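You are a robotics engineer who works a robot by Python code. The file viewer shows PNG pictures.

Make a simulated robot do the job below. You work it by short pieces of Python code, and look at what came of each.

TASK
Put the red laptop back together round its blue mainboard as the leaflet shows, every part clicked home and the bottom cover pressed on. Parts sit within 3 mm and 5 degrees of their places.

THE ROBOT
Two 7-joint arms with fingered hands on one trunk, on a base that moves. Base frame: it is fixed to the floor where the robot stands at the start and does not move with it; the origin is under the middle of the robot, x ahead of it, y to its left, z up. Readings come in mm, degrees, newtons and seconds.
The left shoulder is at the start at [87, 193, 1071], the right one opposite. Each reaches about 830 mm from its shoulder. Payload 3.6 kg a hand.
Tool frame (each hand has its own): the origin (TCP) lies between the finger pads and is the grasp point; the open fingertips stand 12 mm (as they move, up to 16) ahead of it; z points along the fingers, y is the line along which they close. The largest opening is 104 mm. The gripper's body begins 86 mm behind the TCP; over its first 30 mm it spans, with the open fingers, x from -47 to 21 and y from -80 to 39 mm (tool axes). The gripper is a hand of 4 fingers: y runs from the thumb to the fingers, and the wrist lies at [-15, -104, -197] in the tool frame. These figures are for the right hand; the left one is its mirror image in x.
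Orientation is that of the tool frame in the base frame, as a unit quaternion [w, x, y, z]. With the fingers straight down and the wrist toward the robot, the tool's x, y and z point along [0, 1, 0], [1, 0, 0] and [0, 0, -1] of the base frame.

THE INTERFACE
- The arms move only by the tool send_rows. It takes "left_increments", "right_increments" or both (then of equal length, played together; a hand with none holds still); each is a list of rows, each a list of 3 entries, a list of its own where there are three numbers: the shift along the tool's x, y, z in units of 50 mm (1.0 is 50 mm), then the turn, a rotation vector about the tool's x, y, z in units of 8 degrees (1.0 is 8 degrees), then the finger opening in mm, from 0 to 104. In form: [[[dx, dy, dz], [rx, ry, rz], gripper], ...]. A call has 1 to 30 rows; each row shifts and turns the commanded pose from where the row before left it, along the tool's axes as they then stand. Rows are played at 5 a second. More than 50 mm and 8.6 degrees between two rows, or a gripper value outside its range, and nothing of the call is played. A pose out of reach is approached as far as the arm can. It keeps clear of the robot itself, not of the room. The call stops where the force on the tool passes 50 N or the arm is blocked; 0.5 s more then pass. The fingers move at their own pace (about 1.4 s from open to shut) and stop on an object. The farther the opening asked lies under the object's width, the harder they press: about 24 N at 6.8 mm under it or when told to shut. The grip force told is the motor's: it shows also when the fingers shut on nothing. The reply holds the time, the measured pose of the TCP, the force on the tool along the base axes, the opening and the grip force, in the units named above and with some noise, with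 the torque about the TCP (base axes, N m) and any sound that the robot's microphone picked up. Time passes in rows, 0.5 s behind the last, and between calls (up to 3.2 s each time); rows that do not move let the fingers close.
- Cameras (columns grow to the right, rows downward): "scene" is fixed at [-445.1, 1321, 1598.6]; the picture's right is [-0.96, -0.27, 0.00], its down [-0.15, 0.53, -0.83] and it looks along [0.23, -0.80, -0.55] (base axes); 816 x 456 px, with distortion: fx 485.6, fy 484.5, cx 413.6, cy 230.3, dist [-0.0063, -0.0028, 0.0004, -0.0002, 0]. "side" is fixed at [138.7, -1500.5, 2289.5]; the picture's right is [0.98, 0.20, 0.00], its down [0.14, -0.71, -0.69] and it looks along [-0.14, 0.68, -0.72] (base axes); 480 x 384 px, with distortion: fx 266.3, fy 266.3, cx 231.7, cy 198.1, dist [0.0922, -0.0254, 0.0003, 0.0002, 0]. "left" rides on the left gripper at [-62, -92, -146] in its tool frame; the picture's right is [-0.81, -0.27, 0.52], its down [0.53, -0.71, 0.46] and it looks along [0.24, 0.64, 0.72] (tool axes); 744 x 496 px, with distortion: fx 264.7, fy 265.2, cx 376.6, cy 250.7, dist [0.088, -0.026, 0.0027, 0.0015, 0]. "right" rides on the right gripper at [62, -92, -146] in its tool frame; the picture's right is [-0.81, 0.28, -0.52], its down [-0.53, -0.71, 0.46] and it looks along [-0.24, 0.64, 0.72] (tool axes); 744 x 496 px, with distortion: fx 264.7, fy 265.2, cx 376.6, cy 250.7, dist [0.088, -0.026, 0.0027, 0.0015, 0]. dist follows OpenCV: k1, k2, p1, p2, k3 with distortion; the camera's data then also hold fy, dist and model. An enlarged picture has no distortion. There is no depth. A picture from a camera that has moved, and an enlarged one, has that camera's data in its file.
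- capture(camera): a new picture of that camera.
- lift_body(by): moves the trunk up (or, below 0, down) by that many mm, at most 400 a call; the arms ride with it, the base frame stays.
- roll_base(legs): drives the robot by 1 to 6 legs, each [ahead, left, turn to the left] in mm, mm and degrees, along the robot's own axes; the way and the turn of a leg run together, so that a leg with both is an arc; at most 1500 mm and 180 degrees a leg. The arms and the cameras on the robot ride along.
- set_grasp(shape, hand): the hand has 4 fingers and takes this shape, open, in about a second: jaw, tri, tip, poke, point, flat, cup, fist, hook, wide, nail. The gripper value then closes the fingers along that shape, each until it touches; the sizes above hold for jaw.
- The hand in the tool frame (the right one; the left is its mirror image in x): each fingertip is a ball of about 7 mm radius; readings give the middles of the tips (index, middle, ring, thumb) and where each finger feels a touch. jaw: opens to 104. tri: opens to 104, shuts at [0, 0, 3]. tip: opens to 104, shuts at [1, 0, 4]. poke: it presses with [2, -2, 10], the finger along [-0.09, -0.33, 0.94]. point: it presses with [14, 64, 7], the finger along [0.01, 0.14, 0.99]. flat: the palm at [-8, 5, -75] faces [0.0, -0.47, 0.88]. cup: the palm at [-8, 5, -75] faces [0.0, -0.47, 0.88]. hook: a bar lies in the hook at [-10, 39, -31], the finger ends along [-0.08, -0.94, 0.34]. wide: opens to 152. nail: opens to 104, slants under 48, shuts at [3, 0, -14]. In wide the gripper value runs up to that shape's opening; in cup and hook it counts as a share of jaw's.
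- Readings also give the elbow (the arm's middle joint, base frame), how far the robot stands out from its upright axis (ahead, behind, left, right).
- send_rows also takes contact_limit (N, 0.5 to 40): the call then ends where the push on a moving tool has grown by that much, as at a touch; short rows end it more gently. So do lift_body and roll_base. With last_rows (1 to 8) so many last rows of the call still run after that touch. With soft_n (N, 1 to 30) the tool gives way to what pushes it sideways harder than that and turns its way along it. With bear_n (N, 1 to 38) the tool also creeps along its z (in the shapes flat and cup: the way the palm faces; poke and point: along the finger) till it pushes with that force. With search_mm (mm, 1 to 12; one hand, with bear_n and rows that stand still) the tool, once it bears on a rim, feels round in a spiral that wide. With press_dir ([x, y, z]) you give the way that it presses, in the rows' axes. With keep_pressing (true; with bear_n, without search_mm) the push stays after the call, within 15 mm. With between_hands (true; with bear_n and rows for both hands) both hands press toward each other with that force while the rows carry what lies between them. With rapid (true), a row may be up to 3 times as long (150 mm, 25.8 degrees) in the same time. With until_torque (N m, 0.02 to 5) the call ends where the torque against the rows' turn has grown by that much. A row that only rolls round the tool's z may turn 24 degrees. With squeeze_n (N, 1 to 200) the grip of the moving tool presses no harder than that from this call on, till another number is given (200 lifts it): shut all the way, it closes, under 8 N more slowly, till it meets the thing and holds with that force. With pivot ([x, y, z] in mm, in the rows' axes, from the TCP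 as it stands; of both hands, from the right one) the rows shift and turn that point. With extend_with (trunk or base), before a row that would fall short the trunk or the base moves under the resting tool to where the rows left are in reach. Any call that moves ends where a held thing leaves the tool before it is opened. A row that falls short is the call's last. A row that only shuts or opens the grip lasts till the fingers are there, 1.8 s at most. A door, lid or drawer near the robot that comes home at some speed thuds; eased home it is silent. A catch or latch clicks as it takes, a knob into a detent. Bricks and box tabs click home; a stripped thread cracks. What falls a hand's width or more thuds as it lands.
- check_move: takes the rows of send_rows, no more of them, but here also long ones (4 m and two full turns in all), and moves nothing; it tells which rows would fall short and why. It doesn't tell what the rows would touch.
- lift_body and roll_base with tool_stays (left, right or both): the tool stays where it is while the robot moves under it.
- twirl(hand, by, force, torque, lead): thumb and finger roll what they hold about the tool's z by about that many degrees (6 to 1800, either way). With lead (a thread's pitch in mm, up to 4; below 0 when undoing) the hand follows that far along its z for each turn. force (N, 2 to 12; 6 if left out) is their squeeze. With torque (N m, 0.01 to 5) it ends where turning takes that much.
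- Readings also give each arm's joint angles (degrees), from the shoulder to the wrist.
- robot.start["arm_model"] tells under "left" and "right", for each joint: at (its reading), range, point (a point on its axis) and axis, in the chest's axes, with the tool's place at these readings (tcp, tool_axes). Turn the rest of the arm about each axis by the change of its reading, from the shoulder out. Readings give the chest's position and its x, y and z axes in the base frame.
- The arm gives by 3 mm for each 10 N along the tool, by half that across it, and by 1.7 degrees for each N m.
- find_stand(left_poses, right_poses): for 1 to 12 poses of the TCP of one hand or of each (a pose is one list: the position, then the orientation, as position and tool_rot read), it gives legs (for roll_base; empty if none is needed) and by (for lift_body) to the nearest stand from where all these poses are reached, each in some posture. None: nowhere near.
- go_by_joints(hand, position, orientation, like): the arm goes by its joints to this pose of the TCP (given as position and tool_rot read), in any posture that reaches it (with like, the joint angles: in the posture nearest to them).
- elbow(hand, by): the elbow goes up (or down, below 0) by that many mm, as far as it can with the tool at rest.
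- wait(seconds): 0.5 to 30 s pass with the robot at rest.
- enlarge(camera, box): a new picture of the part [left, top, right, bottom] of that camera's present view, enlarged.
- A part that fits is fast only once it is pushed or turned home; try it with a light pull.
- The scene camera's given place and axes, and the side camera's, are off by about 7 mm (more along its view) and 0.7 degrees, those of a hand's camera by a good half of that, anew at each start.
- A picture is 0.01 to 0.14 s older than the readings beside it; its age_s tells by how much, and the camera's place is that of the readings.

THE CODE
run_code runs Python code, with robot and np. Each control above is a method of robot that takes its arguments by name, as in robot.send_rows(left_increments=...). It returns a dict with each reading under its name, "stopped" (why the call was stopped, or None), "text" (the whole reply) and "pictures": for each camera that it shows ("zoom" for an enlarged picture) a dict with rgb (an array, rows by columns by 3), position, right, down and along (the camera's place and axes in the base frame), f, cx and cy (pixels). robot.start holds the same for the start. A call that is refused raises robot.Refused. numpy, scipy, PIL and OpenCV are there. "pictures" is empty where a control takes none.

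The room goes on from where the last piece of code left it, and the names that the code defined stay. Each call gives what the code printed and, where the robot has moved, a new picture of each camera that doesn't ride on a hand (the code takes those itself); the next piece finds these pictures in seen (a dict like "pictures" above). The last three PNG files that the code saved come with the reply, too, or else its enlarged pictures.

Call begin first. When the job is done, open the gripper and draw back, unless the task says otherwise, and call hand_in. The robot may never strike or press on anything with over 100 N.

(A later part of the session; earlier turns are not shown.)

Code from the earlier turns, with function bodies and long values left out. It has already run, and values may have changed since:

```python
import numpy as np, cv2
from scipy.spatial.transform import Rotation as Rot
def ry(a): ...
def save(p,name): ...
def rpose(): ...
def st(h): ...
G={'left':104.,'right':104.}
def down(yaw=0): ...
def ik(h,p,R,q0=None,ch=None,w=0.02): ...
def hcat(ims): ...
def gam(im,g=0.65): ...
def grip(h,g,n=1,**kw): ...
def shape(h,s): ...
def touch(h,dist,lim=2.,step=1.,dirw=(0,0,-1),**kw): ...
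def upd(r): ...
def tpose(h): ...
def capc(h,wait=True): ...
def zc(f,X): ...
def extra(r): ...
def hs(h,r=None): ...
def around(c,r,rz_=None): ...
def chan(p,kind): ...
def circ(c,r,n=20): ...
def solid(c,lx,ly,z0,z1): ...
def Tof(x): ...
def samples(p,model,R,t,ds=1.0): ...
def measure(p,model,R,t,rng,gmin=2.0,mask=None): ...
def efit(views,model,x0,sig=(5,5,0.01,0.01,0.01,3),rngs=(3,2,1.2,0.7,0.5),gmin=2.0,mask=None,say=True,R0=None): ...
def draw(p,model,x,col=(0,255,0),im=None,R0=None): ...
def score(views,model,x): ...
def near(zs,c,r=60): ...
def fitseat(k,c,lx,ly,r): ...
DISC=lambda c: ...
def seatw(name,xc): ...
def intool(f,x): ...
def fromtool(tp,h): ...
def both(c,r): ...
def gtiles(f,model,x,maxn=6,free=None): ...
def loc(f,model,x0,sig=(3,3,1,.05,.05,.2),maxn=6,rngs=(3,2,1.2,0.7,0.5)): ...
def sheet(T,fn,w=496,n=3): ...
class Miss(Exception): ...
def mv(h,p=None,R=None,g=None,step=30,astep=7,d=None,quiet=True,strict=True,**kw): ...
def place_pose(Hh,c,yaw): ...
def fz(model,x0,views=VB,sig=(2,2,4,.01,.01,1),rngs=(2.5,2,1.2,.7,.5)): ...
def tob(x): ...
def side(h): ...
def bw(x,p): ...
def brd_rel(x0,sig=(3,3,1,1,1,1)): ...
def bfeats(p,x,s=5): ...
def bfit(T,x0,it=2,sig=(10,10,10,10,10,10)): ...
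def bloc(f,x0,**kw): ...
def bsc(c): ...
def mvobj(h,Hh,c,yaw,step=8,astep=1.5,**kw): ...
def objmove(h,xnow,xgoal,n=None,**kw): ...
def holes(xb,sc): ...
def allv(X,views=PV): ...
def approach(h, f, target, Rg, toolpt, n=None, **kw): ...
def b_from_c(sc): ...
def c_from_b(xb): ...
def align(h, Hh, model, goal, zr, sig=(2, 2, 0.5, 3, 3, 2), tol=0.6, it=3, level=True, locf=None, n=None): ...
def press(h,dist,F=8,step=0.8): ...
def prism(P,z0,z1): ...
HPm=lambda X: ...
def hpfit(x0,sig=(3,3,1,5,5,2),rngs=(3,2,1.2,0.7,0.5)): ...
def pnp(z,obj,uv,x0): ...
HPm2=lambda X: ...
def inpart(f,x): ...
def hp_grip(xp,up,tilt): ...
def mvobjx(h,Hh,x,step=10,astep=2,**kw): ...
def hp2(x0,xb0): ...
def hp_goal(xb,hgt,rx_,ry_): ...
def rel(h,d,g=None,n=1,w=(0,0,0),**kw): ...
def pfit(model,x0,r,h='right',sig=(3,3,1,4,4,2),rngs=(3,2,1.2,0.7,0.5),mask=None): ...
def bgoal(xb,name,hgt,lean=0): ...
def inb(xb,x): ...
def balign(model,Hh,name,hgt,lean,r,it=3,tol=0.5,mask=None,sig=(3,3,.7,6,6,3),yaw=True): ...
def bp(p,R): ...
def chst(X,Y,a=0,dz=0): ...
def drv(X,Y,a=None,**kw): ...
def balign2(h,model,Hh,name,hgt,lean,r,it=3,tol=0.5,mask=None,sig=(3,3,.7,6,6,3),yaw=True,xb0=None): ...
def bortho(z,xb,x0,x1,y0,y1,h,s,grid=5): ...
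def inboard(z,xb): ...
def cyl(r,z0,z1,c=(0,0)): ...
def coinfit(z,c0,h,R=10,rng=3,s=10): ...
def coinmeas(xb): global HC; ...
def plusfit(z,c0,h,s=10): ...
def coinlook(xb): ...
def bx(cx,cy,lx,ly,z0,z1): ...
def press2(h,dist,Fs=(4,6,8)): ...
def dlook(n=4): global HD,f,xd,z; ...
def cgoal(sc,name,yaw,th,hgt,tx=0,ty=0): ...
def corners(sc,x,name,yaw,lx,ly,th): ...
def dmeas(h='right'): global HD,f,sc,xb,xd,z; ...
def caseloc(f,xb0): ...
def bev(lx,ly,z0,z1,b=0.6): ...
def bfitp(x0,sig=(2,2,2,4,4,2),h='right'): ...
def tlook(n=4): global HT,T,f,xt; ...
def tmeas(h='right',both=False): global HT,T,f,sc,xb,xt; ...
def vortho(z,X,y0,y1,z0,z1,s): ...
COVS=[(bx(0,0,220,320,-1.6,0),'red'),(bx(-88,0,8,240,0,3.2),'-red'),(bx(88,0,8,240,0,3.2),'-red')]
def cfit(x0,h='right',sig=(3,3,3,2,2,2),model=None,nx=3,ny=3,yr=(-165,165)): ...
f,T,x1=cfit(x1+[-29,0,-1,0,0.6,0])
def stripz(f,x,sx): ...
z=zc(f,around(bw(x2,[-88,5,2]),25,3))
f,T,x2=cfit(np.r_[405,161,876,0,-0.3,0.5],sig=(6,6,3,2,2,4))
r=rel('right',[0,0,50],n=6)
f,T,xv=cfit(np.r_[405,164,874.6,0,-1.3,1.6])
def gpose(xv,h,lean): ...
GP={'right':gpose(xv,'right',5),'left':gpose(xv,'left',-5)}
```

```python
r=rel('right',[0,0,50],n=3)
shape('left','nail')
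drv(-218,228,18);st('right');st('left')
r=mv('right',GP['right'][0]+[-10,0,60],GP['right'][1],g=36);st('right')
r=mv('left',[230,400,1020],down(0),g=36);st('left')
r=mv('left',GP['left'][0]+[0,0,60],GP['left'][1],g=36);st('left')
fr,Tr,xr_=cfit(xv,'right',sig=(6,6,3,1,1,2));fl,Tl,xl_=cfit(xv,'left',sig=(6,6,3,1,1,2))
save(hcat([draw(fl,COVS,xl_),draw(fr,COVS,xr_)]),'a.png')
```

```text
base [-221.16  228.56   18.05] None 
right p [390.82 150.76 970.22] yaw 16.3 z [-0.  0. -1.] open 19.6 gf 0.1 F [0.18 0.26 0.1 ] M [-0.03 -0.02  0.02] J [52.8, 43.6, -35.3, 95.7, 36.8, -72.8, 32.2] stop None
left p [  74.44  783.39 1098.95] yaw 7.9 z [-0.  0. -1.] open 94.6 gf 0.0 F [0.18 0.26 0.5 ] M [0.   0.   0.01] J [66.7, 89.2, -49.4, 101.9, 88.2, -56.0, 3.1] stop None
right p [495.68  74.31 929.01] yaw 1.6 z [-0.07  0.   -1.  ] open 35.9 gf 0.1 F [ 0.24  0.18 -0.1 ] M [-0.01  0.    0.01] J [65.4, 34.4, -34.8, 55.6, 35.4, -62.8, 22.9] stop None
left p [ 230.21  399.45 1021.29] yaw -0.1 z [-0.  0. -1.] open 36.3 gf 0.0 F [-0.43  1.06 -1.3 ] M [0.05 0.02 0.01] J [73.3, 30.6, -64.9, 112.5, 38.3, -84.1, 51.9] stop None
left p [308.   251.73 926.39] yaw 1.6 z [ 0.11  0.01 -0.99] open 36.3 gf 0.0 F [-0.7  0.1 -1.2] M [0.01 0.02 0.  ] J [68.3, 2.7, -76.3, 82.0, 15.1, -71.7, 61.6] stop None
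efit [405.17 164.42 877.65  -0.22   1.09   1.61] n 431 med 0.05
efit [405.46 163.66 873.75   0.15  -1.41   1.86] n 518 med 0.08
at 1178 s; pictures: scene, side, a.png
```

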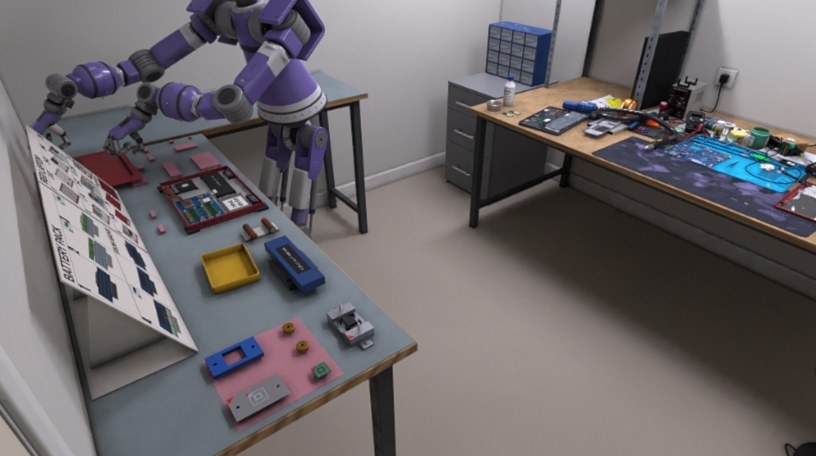

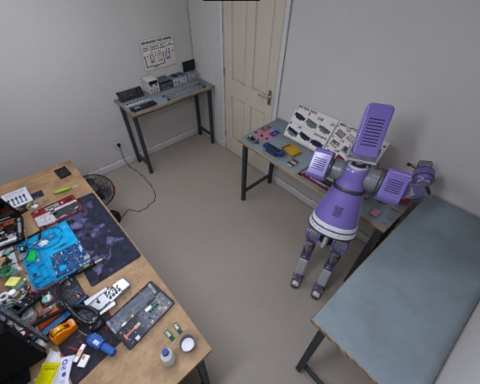

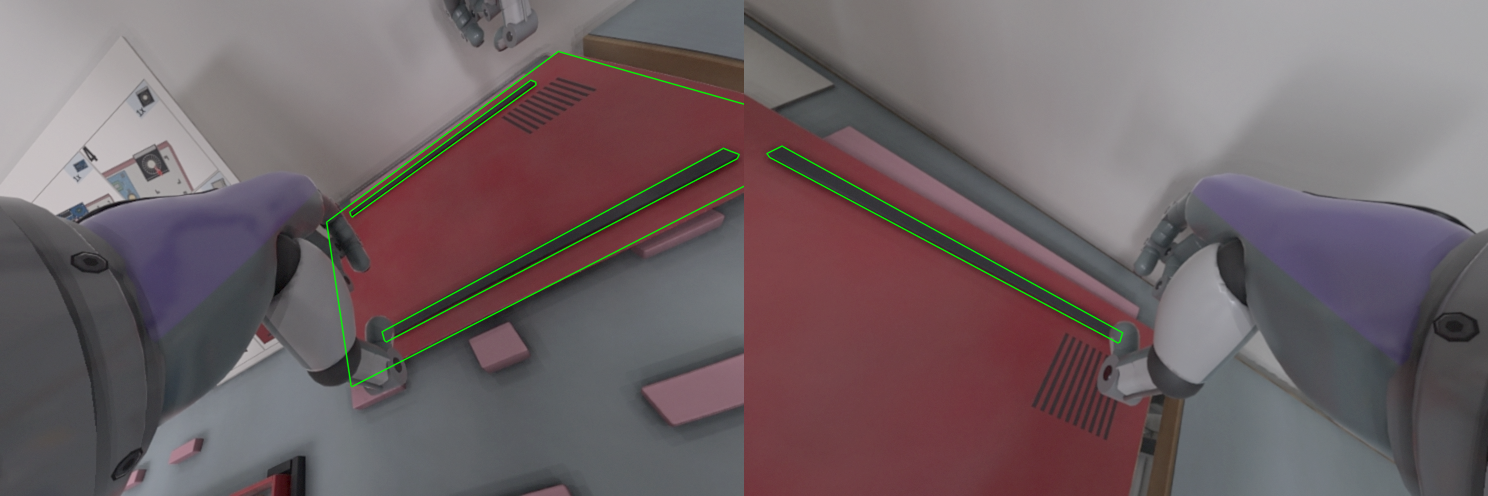

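```python
xv=np.r_[xl_[:2],874.6,0,-1.35,1.7]
def nearfit(h,x0,sig=(3,3,1.5,.05,.05,.5),model=None):
    f=capc(h);sx,sy,dy={'right':(97,-90,1),'left':(-97,90,-1)}[h]
    T=[zc(f,[bw(x0,[sx+a*25,sy+dy*c+b*45,0]) for a in(-1,1) for b in(-1,1)]) for c in(10,90,170)]
    return f,T,efit(T,COVS if model is None else model,x0,sig=sig)
def cov_at(f,x,pt):
    p,R=f['tp'];return R.T@(bw(x,pt)-p)
fr,Tr,xr_=nearfit('right',xv)
Ro,t=Tof(xr_);Rg=Ro@ry(5)@down(0)
r=approach('right',fr,bw(xr_,[97,-90,7]),Rg,[2.0,-0.8,-7.2],contact_limit=2);hs('right',r)
fr,Tr,xr_=nearfit('right',xr_);print(cov_at(fr,xr_,[84,-90,0]),cov_at(fr,xr_,[110,-90,0]))
save(hcat([draw(Tr[0],COVS,xr_),draw(Tr[1],COVS,xr_)]),'a.png')
fl=capc('left');save(gam(zc(fl,around(bw(xr_,[105,-90,25]),50,30))['rgb']),'b.png')
```

```text
efit [404.3  162.03 876.26  -0.    -1.35   1.68] n 110 med 0.04
right [503.84  73.35 879.07] yaw 1.7 open 35.9 gf 0.2 F [-0.32  0.26  0.4 ] idx [  2.5  24.7 -14.3] th [  1.7 -25.9 -14.8] |  
efit [404.29 164.33 876.43  -0.    -1.35   1.74] n 95 med 0.02
[  4.62 -13.03   1.94] [ 4.65 12.88 -0.19]
at 1182 s; pictures: scene, side, a.png, b.png
```

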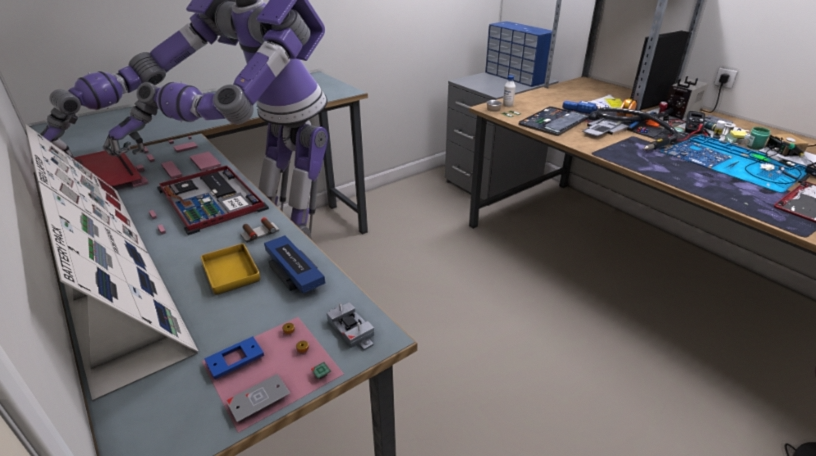

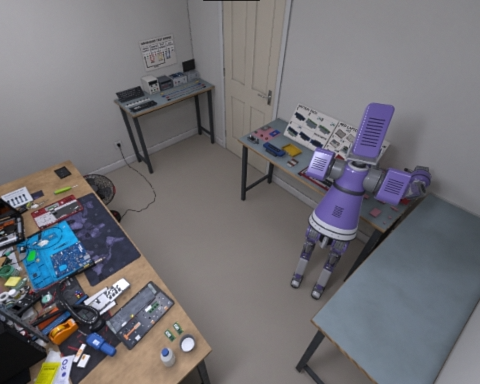

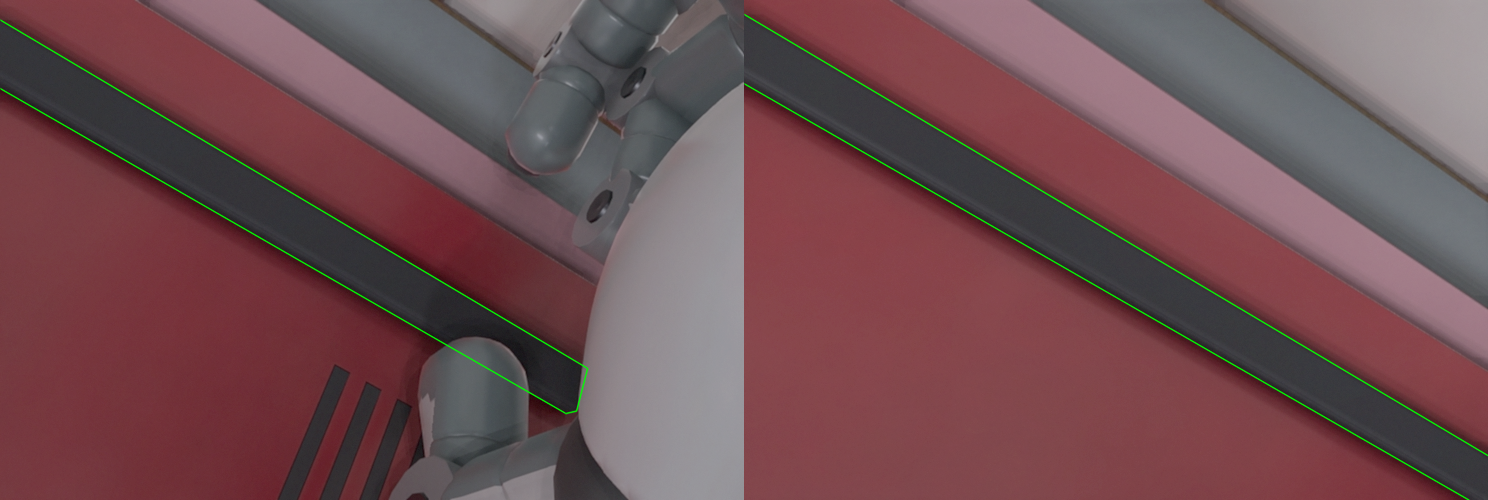

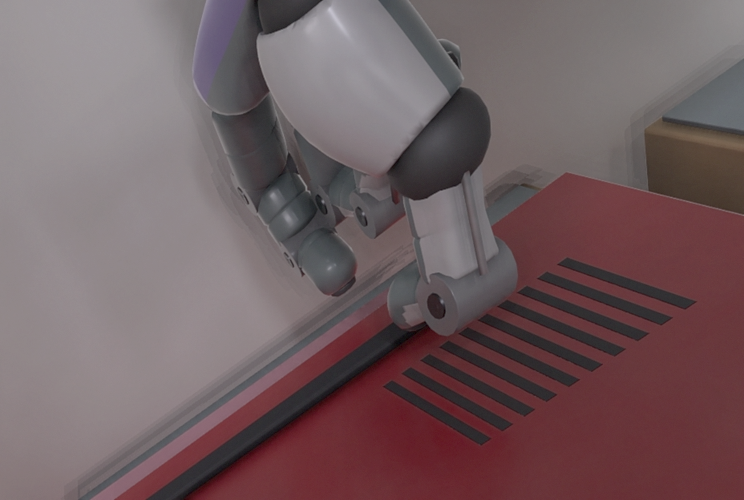

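```python
r=touch('right',13,2.0,0.7)
r=grip('right',36,n=3,bear_n=2);hs('right',r)
r=grip('right',0,n=6,bear_n=2,squeeze_n=6);hs('right',r)
fr,Tr,xr_=nearfit('right',xr_);print(cov_at(fr,xr_,[84,-90,0]),cov_at(fr,xr_,[110,-90,0]))
fl,Tl,xl_=cfit(xl_,'left',sig=(3,3,3,1,1,2))
zr=zc(fr,around(bw(xr_,[100,-88,2]),22,3));zl=zc(fl,around(bw(xr_,[102,-90,6]),25,12))
save(hcat([gam(zr['rgb']),gam(zl['rgb'])]),'a.png')
```

```text
touch [503.4   72.8  867.73] F [0.13 0.98 1.2 ] M [-0.02 -0.01 -0.02] open 35.7 | stopped in row 19 (right hand): the force on the tool changed by as much as was asked; the commanded pose now lies on the row's line, as far along as the tool got | right_touch: [-, -, -, [-1.1, -20.4, -6.7]]
right [503.43  72.83 867.74] yaw 1.6 open 35.7 gf 0.1 F [-0.36  0.16  1.49] idx [  2.5  24.7 -14.3] th [  1.2 -25.5 -14.3] |  left_mean force: [-0.15, 0.12, -0.18] | right_mean force: [-0.35, -0.19, 1.49] | right_touch: [-, -, -, [-2.0, -18.9, -6.8]]
right [503.61  72.75 868.24] yaw 1.6 open 24.0 gf 5.4 F [-0.12 -0.04  1.7 ] idx [  1.5  19.  -13.8] th [  1.9 -17.5 -15.8] |  left_mean force: [0.15, 0.01, 0.04] | right_mean force: [-0.04, -0.12, 1.7] | right_touch: [[0.2, 13.4, -10.2], -, -, [1.9, -11.6, -12.5]]
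efit [404.21 164.33 876.24  -0.    -1.35   2.03] n 82 med 0.01
[  4.93 -12.4  -10.02] [  5.13  13.51 -12.19]
efit [405.69 163.37 873.78   0.19  -1.35   2.2 ] n 469 med 0.07
at 1191 s; pictures: scene, side, a.png
```

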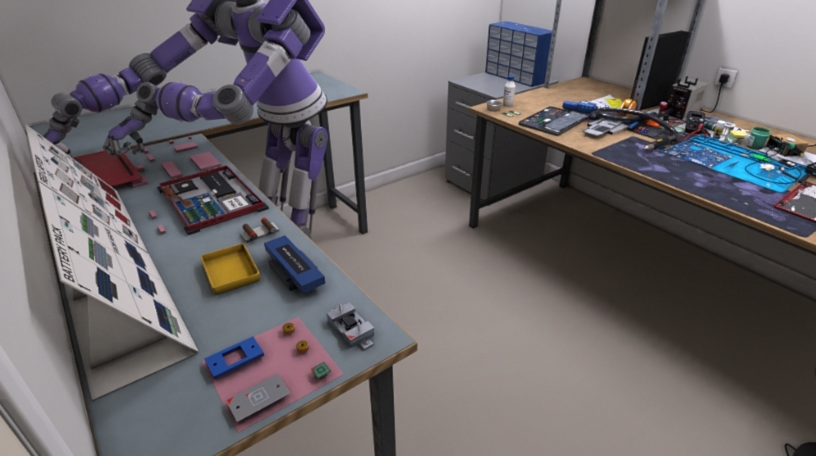

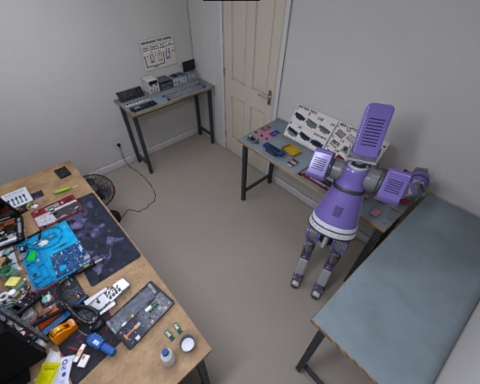

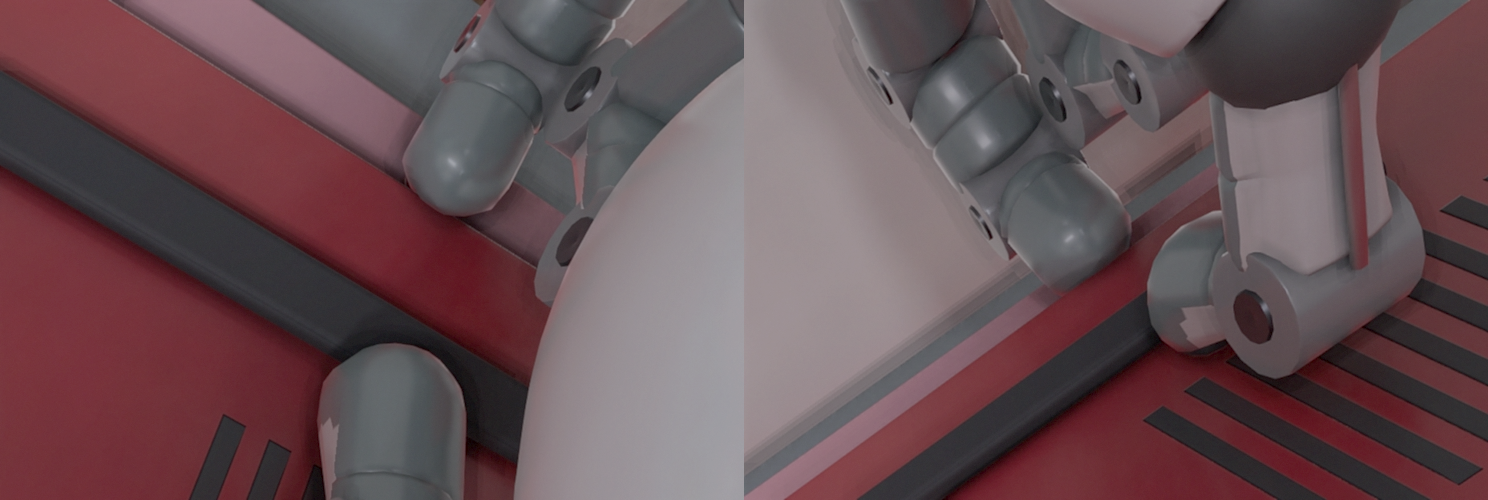

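```python
Ro,t=Tof(xl_);Rg=Ro@ry(-6)@down(0)
r=approach('left',fl,bw(xl_,[-97,90,7]),Rg,[-2.0,-0.8,-7.2],contact_limit=2);hs('left',r);hs('right')
fl,Tl,xl_=cfit(xl_,'left',sig=(3,3,3,1,1,2));print(cov_at(fl,xl_,[-110,90,0]),cov_at(fl,xl_,[-84,90,0]))
zl=zc(fl,around(bw(xl_,[-97,85,4]),28,3))
save(hcat([draw(fl,COVS,xl_),gam(zl['rgb'])]),'a.png')
```

```text
left [306.72 251.04 871.62] yaw 2.2 open 36.3 gf 0.0 F [-0.48  0.14 -0.6 ] idx [ -1.5  24.7 -13.7] th [ -1.4 -26.3 -14.9] |  right_touch: [[-0.5, 14.5, -9.7], -, -, [1.7, -12.7, -12.0]]
right [503.14  72.53 867.47] yaw 1.6 open 23.9 gf 5.1 F [-0.98  0.13  0.1 ] idx [  1.5  19.  -13.8] th [  1.9 -17.5 -15.8] | 
efit [405.89 162.73 874.55   0.15  -1.25   2.26] n 429 med 0.07
[ -2.1  -14.41  -2.17] [-2.06 11.44  0.56]
at 1194 s; pictures: scene, side, a.png
```

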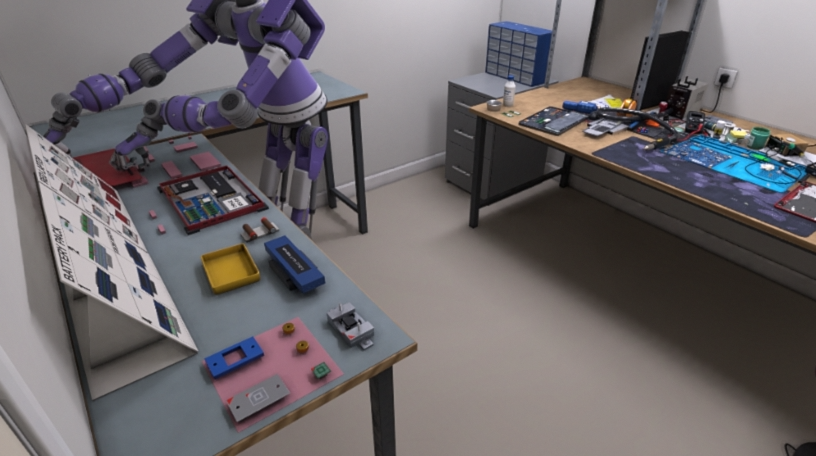

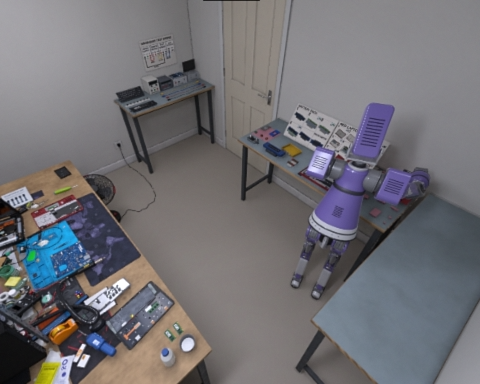

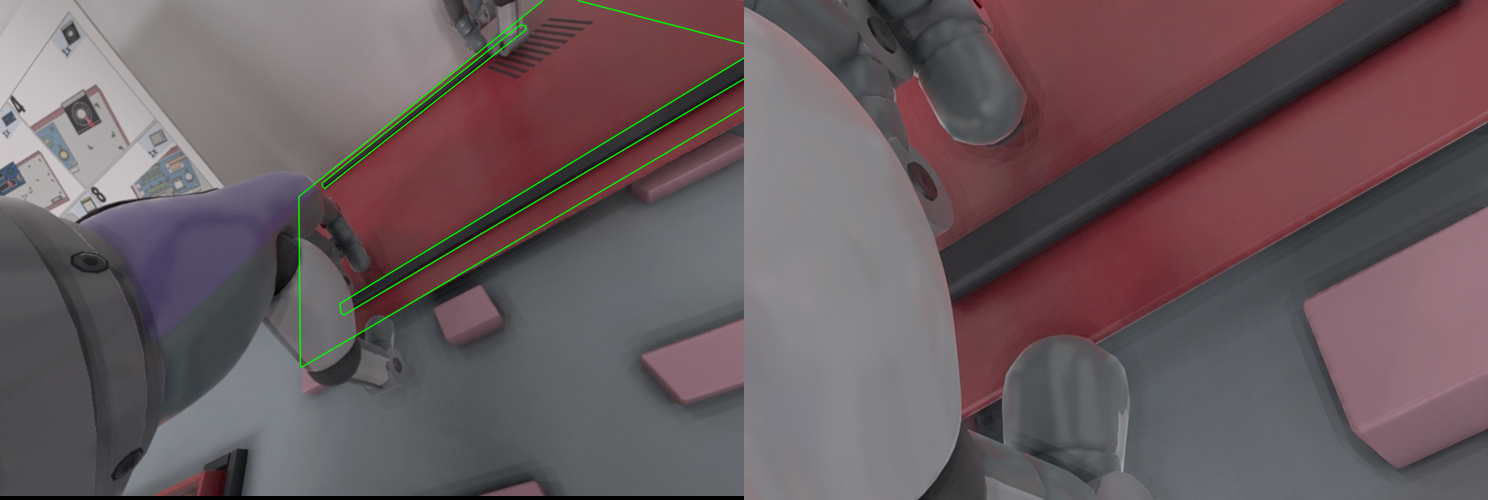

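```python
r=rel('left',[-0.4,0,-6],n=5,contact_limit=1.5);hs('left',r)
r=touch('left',4.5,1.2,0.5);hs('right')
fl,Tl,xl_=cfit(xl_,'left',sig=(3,3,3,1,1,2));print(cov_at(fl,xl_,[-110,90,0]),cov_at(fl,xl_,[-84,90,0]))
```

```text
left [306.74 251.4  866.02] yaw 2.2 open 36.3 gf 0.1 F [ 0.3 -0.4  0.7] idx [ -1.5  24.7 -13.7] th [ -1.4 -26.3 -14.9] |  right_touch: [[-0.2, 13.8, -9.5], -, -, [2.7, -11.8, -12.7]]
touch [306.13 251.33 863.79] F [-0.46  0.28  1.5 ] M [ 0.02 -0.05 -0.02] open 36.3 | stopped in row 7 (left hand): the force on the tool changed by as much as was asked; the commanded pose now lies on the row's line, as far along as the tool got | left_touch: [[-5.0, 21.2, -6.4], -, -, -] | right_touch: [[0.0, 14.4, -10.0], -, -, [2.4, -12.1, -11.5]]
right [503.45  72.29 867.98] yaw 1.6 open 24.0 gf 5.0 F [0.83 0.89 0.2 ] idx [  1.5  19.  -13.8] th [  1.9 -17.5 -15.8] | 
efit [403.6  163.02 875.51  -0.12  -0.95   1.95] n 417 med 0.06
[ -1.03 -14.04 -10.98] [-1.12 11.8  -8.08]
at 1197 s; pictures: scene, side, 2843_zoom.png, 2844_zoom.png, 2845_zoom.png
```

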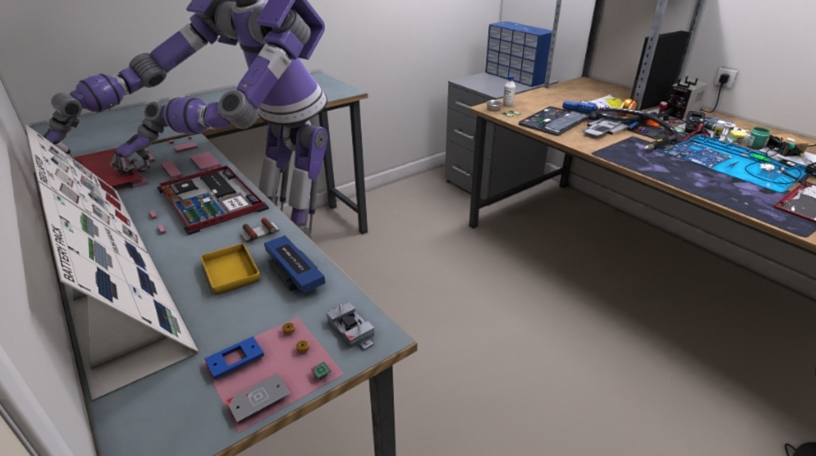

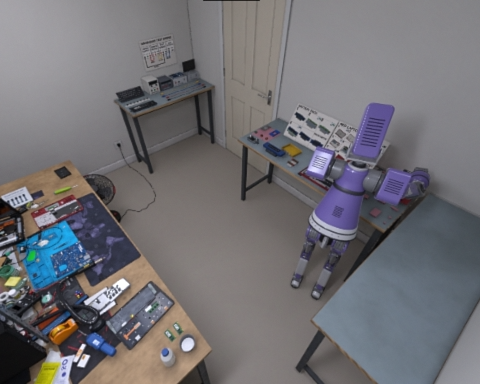

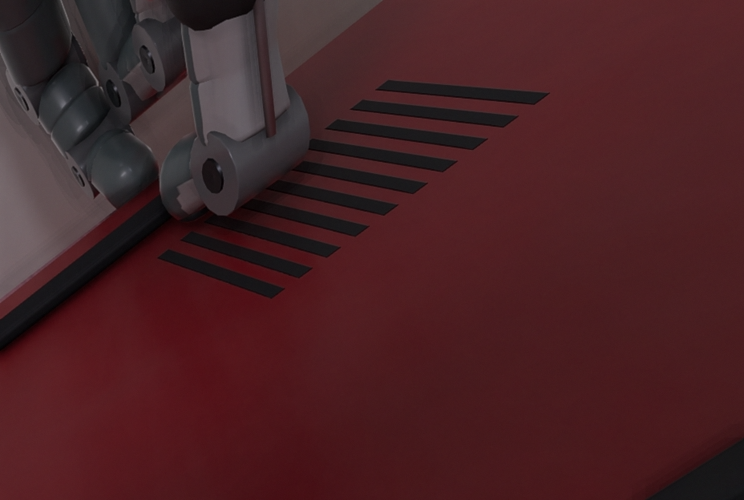

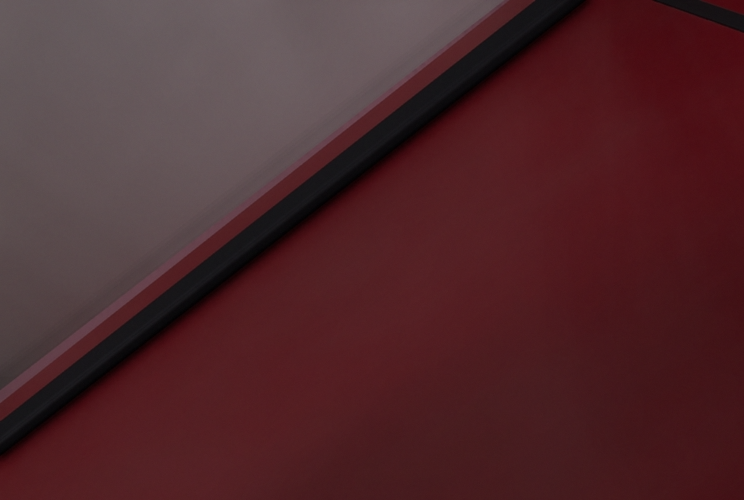

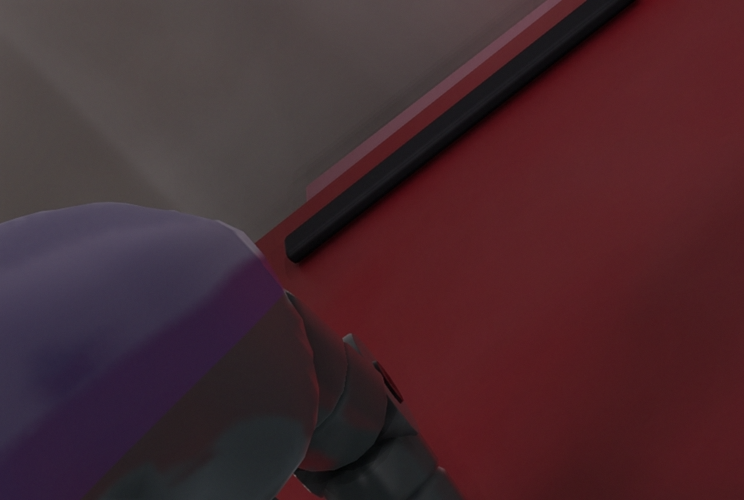

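```python
r=grip('left',0,n=6,squeeze_n=6);hs('left',r);hs('right')
def rel2(d,n=1,w=(0,0,0),c=None,dl=(0,0,0),dr=(0,0,0),g=None,**kw):
    d=np.array(d,float);w=np.array(w,float);rows={}
    if c is None: c=(tpose('left')[0]+tpose('right')[0])/2
    for h,e in(('left',dl),('right',dr)):
        p,R=tpose(h);rr=[];pp=p;Rp=R
        for i in range(1,n+1):
            A=Rot.from_rotvec(np.radians(w*i/n)).as_matrix();pn=c+(d+np.array(e))*i/n+A@(p-c);Rn=A@R
            rr.append([[float(x) for x in Rp.T@(pn-pp)/50],[float(x) for x in np.degrees(Rot.from_matrix(Rp.T@Rn).as_rotvec())/8],float(G[h] if g is None else g)]);pp,Rp=pn,Rn
        rows[h]=rr
        if g is not None: G[h]=float(g)
    return upd(robot.send_rows(left_increments=rows['left'],right_increments=rows['right'],**kw))
print(G)
def h2(r=None): hs('left');hs('right');print('   ',r['stopped'] if r else '',extra(r) if r else '')
r=rel2([0,0,8],n=6);h2(r)
r=rel2([0,0,0],n=5);h2(r)
fl,Tl,xl_=cfit(xl_+[0,0,5,0,0,0],'left',sig=(3,3,3,2,2,2));print(cov_at(fl,xl_,[-110,90,0]),cov_at(fl,xl_,[-84,90,0]))
fr=capc('right')
zl=zc(fl,around(bw(xl_,[-97,88,4]),24,3));zr=zc(fr,around(bw(xl_,[100,-88,2]),22,3))
save(hcat([gam(zl['rgb']),gam(zr['rgb'])]),'a.png')
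```

```text
left [306.22 250.79 865.07] yaw 2.3 open 21.3 gf 5.9 F [0.71 0.26 2.62] idx [ -3.3  17.9 -13.2] th [ -1.4 -19.5 -15.5] |  left_mean force: [0.22, 0.72, 2.62] | left_touch: [[-1.8, 13.0, -9.0], -, -, [0.4, -13.9, -7.2]] | right_mean force: [-0.28, -0.29, 1.38] | right_touch: [[1.2, 14.8, -10.5], -, -, [2.1, -11.6, -11.5]]
right [502.79  71.86 868.38] yaw 1.6 open 23.9 gf 4.9 F [-0.4   0.05  1.38] idx [  1.5  19.  -13.8] th [  2.8 -17.  -15.5] | 
{'left': 0.0, 'right': 0.0}
left [306.52 251.08 872.25] yaw 2.2 open 20.9 gf 5.9 F [-1.3   0.39 -1.  ] idx [ -3.3  17.9 -13.2] th [ -2.3 -20.3 -13.6] | 
right [502.44  72.66 875.7 ] yaw 1.6 open 23.5 gf 4.8 F [-0.14  0.02 -0.2 ] idx [  1.5  19.  -13.8] th [  2.8 -17.  -15.5] | 
    None left_touch: [[-1.2, 13.8, -8.7], -, -, [0.1, -14.1, -6.9]] | right_touch: [[-0.3, 14.2, -9.5], -, -, [2.4, -11.9, -10.9]]
left [305.67 250.77 871.2 ] yaw 2.2 open 20.9 gf 6.6 F [ 0.16  0.19 -0.87] idx [ -3.3  17.9 -13.2] th [ -2.3 -20.3 -13.6] | 
right [502.51  72.74 875.53] yaw 1.6 open 23.5 gf 4.6 F [ 0.15 -0.39 -0.87] idx [  1.5  19.  -13.8] th [  2.8 -17.  -15.5] | 
    None left_mean force: [-0.05, 0.24, -0.87] | left_touch: [[-1.1, 12.9, -8.9], -, -, [0.6, -13.7, -6.9]] | right_mean force: [0.4, -0.12, -0.87] | right_touch: [[-0.2, 14.3, -8.5], -, -, [1.5, -11.8, -11.6]]
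efit [402.96 162.62 881.86   0.24  -1.77   2.15] n 407 med 0.05
[ -1.69 -15.01  -9.45] [-1.72 10.87 -6.97]
at 1203 s; pictures: scene, side, a.png
```

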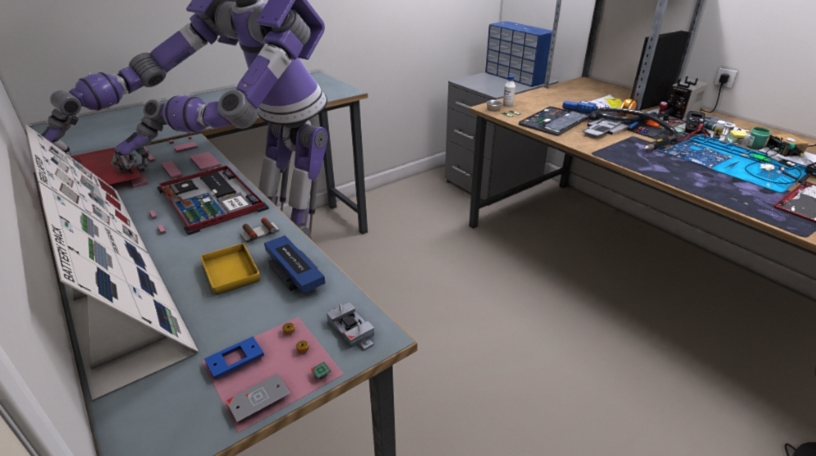

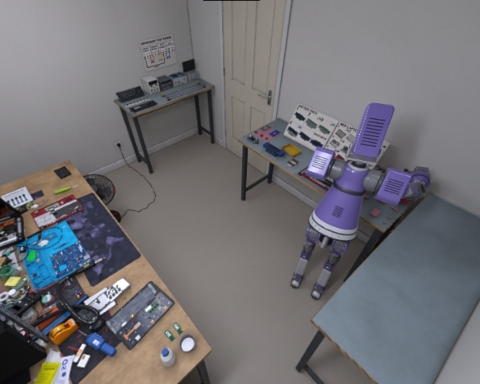

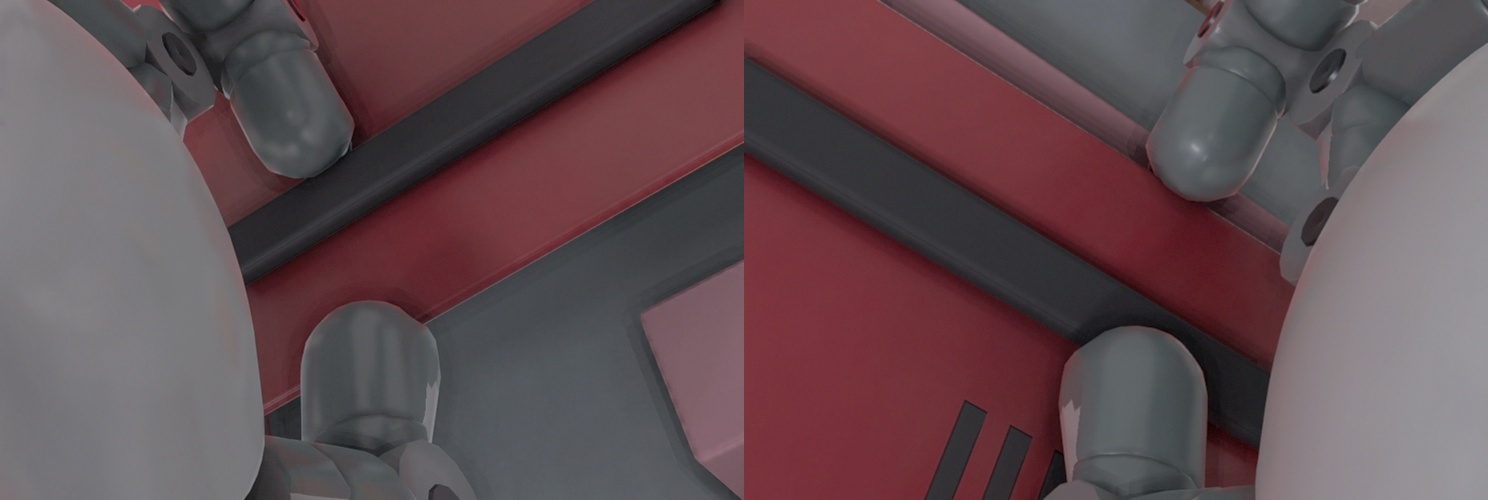

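```python
def cmeas(n=3,sig=(3,3,2,2,2,2)):
    global fl,Tl,xl_,HL
    r=rel2([0,0,0],n=n);h2(r)
    fl,Tl,xl_=cfit(fromtool(tpose('left'),HL),'left',sig=sig);HL=intool(fl,xl_);print(cov_at(fl,xl_,[-110,90,0]),cov_at(fl,xl_,[-84,90,0]))
HL=intool(fl,xl_)
r=rel2([-4,-3,6],n=5);h2(r)
r=rel2([-22,-9,4],n=12,w=(0,1.8,-1.0),c=xl_[:3]+[-4,-3,6]);h2(r)
cmeas()
fr=capc('right')
zl=zc(fl,around(bw(xl_,[-97,88,4]),24,3));zr=zc(fr,around(bw(xl_,[100,-88,2]),22,3))
save(hcat([gam(zl['rgb']),gam(zr['rgb'])]),'a.png')
```

```text
left [301.9  247.79 877.54] yaw 2.2 open 20.9 gf 5.5 F [ 0.94 -0.41 -1.3 ] idx [ -3.3  17.9 -13.2] th [ -2.3 -20.3 -13.6] | 
right [498.61  69.02 881.08] yaw 1.6 open 23.6 gf 4.9 F [-0.72 -0.54 -0.3 ] idx [  1.5  19.  -13.8] th [  2.8 -17.  -15.5] | 
    None left_touch: [[-1.1, 12.3, -9.2], -, -, [0.6, -14.4, -7.4]] | right_touch: [[-0.2, 13.5, -8.9], -, -, [2.6, -11.5, -11.2]]
left [280.66 240.72 884.76] yaw 1.4 open 21.1 gf 5.7 F [-0.06  0.08 -0.9 ] idx [ -3.3  17.9 -13.2] th [ -2.4 -18.8 -14.6] | 
right [475.49  59.63 882.15] yaw 0.6 open 23.6 gf 4.5 F [ 1.32 -0.25 -0.3 ] idx [  1.5  19.  -13.8] th [  2.8 -17.  -15.5] | 
    None left_touch: [[-0.9, 12.0, -9.4], -, -, [1.5, -14.1, -6.0]] | right_touch: [[-0.1, 15.7, -8.8], -, -, [1.7, -12.0, -10.8]]
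left [280.69 239.95 884.94] yaw 1.3 open 21.1 gf 5.9 F [ 0.24  0.27 -0.55] idx [ -3.3  17.9 -13.2] th [ -2.4 -18.8 -14.6] | 
right [475.49  59.28 881.79] yaw 0.6 open 23.1 gf 5.0 F [ 0.22 -0.31 -0.99] idx [  1.5  19.  -13.8] th [  2.8 -17.  -15.5] | 
    None left_mean force: [-0.07, 0.35, -0.55] | left_touch: [[-1.2, 13.4, -9.5], -, -, [1.5, -14.3, -7.0]] | right_mean force: [0.38, -0.01, -0.99] | right_touch: [[-0.4, 15.7, -8.5], -, -, [1.8, -11.9, -11.1]]
efit [377.13 150.43 891.14   0.61   0.34   1.42] n 427 med 0.06
[ -1.89 -14.75  -9.45] [-1.81 11.11 -6.78]
at 1209 s; pictures: scene, side, a.png
```

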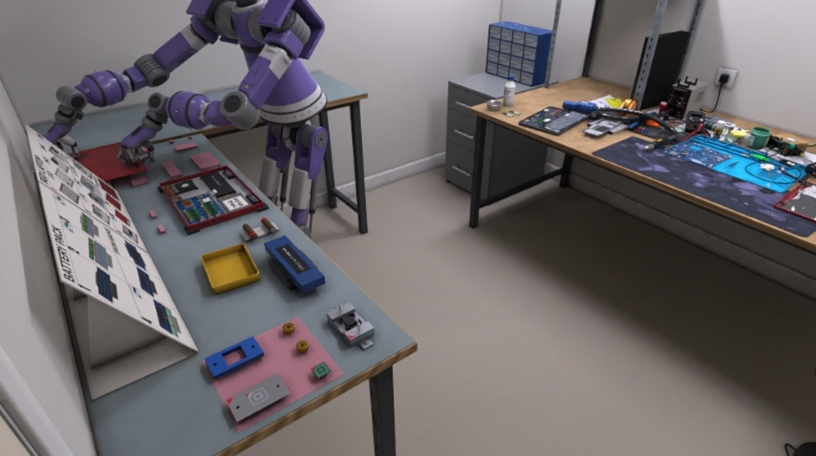

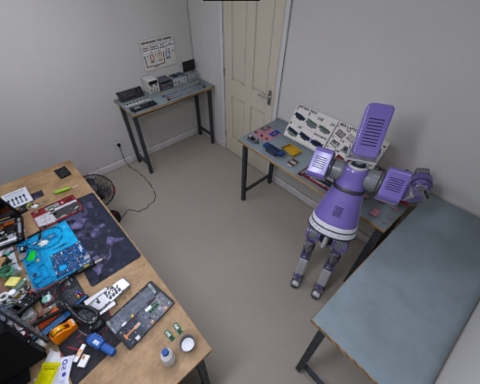

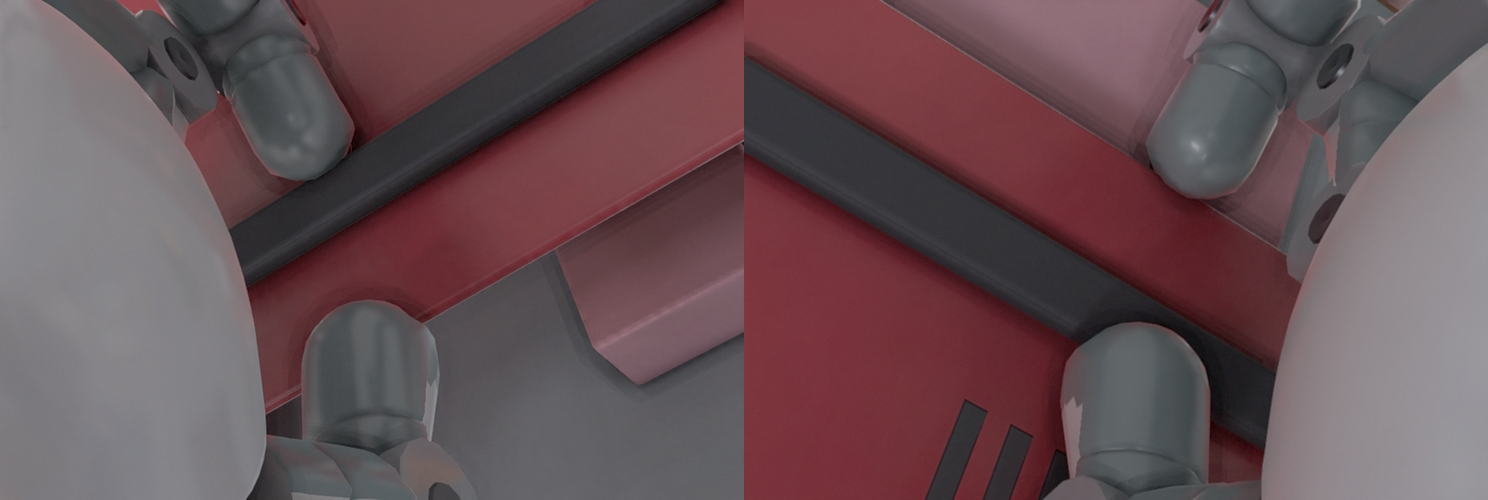

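```python
rp=rpose();r=drv(rp[0]-100,rp[1]+3,contact_limit=5);cmeas()
if not r['stopped']:
    rp=rpose();r=drv(rp[0]-(xl_[0]-147),rp[1]+40,contact_limit=5);cmeas()
fr=capc('right')
save(hcat([gam(fl['rgb']),gam(fr['rgb'])]),'a.png')
```

```text
base [-317.97  232.96   17.75] None left_touch: [[-0.8, 13.0, -9.4], -, -, [1.1, -14.3, -6.4]] | right_touch: [[-0.6, 15.2, -8.2], -, -, [1.6, -12.5, -10.4]]
left [182.67 244.02 883.86] yaw 1.2 open 21.1 gf 6.1 F [-0.13  0.2  -0.7 ] idx [ -3.3  17.9 -13.2] th [ -2.4 -18.8 -14.6] | 
right [377.29  63.1  880.89] yaw 0.6 open 22.1 gf 5.0 F [ 0.05  0.39 -0.69] idx [  2.5  18.3 -12.6] th [  2.  -17.7 -15. ] | 
    None left_mean force: [-0.24, 0.02, -0.7] | left_touch: [[-1.1, 13.0, -8.4], -, -, [1.1, -14.1, -6.8]] | right_mean force: [-0.28, 0.27, -0.69] | right_touch: [[0.3, 14.6, -8.3], -, -, [1.8, -12.2, -10.7]]
efit [278.96 154.41 890.67   0.57   0.36   1.31] n 425 med 0.05
[ -1.81 -14.83  -9.59] [-1.78 11.03 -6.92]
base [-449.42  267.54   18.05] None left_touch: [[-0.9, 13.1, -8.8], -, -, [0.7, -14.1, -6.7]] | right_touch: [[-0.2, 13.3, -8.2], -, -, [1.6, -12.6, -10.3]]
left [ 52.04 283.48 883.71] yaw 1.2 open 21.1 gf 6.3 F [-0.02  0.2  -1.01] idx [ -3.3  17.9 -13.2] th [ -2.4 -18.8 -14.6] | 
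right [246.56 102.36 880.67] yaw 0.5 open 22.2 gf 5.0 F [ 0.08 -0.01 -0.79] idx [  1.6  19.9 -13.4] th [  2.  -17.7 -15. ] | 
    None left_mean force: [-0.17, 0.1, -1.01] | left_touch: [[-1.7, 13.1, -9.1], -, -, [0.5, -14.6, -7.0]] | right_mean force: [0.06, 0.06, -0.79] | right_touch: [[0.0, 14.4, -7.7], -, -, [1.9, -11.8, -10.3]]
efit [148.08 193.72 890.61   0.91  -0.12   1.2 ] n 416 med 0.05
[ -1.78 -14.83  -9.43] [-1.78 11.05 -6.93]
at 1218 s; pictures: scene, side, a.png
```

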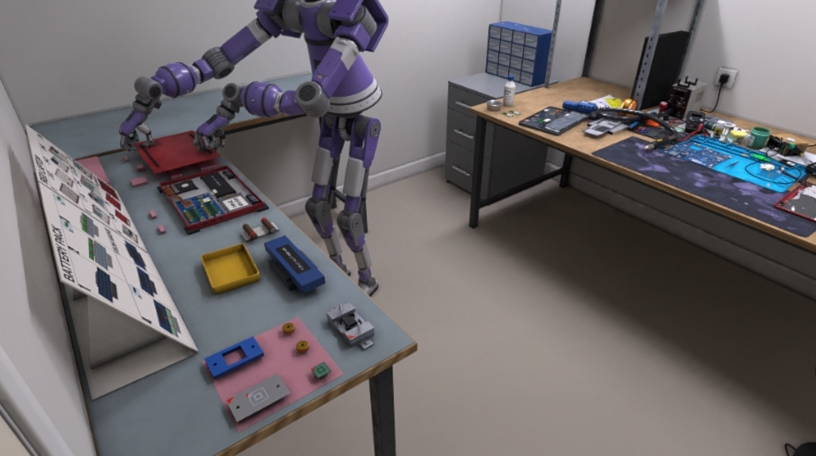

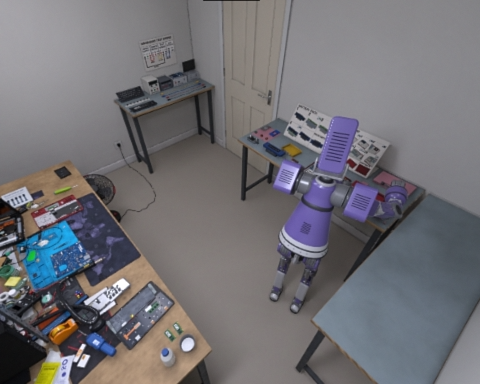

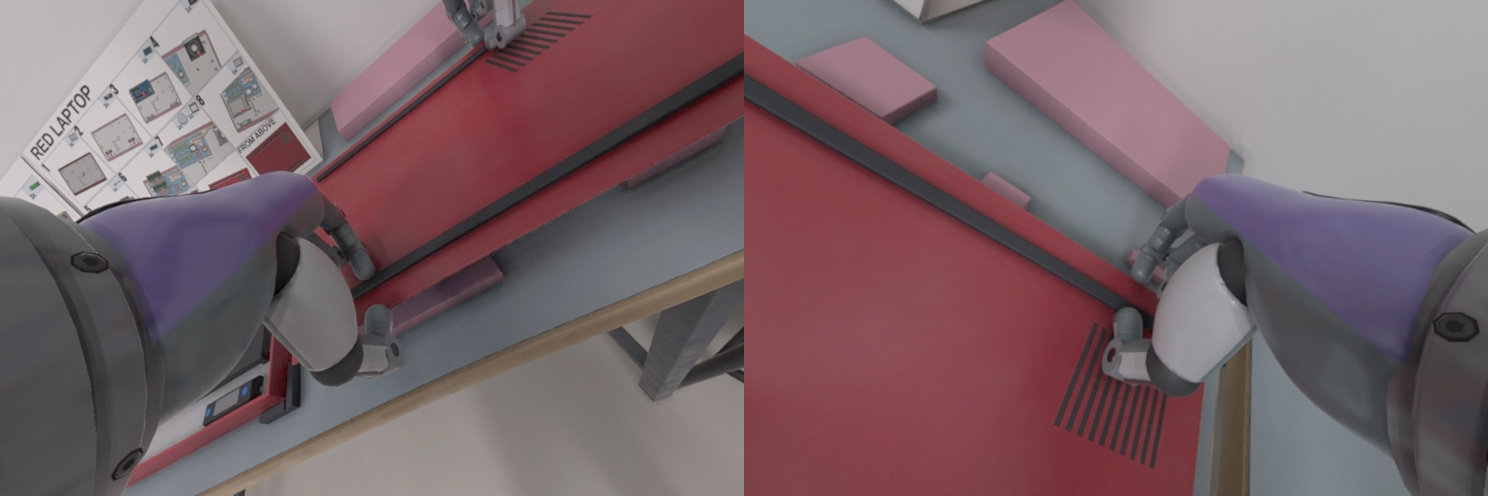

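```python
rp=rpose();r=drv(rp[0]-1,rp[1]+180,contact_limit=5);cmeas()
if not r['stopped']:
    rp=rpose();r=drv(rp[0]-(xl_[0]-146.8),rp[1]+(554-xl_[1]),contact_limit=5);cmeas()
fr=capc('right')
save(hcat([gam(fl['rgb']),gam(fr['rgb'])]),'a.png')
```

```text
base [-452.07  449.95   17.65] None left_touch: [[-0.4, 13.4, -8.3], -, -, [1.6, -13.9, -7.3]] | right_touch: [[-0.4, 14.3, -8.4], -, -, [1.7, -12.1, -9.8]]
left [ 51.75 462.98 884.56] yaw 1.2 open 20.8 gf 5.9 F [ 0.05  0.05 -1.25] idx [ -1.9  17.6 -12.8] th [ -2.  -20.1 -14.9] | 
right [246.75 282.23 881.54] yaw 0.6 open 22.4 gf 5.1 F [ 0.16 -0.04 -0.78] idx [  1.6  19.9 -13.4] th [  2.  -17.7 -15. ] | 
    None left_mean force: [-0.01, 0.07, -1.25] | left_touch: [[-0.2, 13.3, -7.8], -, -, [0.6, -12.9, -7.3]] | right_mean force: [0.13, 0.1, -0.78] | right_touch: [[-0.2, 13.6, -9.2], -, -, [2.3, -12.1, -10.5]]
efit [148.04 373.72 891.1    1.03  -0.46   1.  ] n 416 med 0.05
[ -1.06 -14.51  -8.64] [-1.14 11.39 -6.32]
base [-452.31  632.81   17.95] None left_touch: [[0.0, 13.0, -8.3], -, -, [1.0, -13.9, -6.4]] | right_touch: [[1.1, 14.8, -9.7], -, -, [0.8, -11.9, -9.7]]
left [ 49.88 645.03 884.34] yaw 1.3 open 20.8 gf 5.5 F [ 0.07  0.15 -0.98] idx [ -3.   17.7 -13.8] th [ -2.  -20.1 -14.9] | 
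right [244.62 463.37 881.38] yaw 0.6 open 22.4 gf 5.0 F [ 0.15  0.2  -0.79] idx [  2.2  18.9 -14.9] th [  1.6 -18.1 -14.9] | 
    None left_mean force: [-0.08, 0.15, -0.98] | left_touch: [[-0.4, 13.0, -7.9], -, -, [1.7, -14.1, -6.2]] | right_mean force: [-0.07, 0.24, -0.79] | right_touch: [[0.5, 13.9, -9.4], -, -, [1.4, -11.7, -9.9]]
efit [148.24 555.13 889.57   1.55  -0.99   1.38] n 433 med 0.07
[ -1.85 -13.54  -6.95] [-1.81 12.38 -4.87]
at 1229 s; pictures: scene, side, a.png
```

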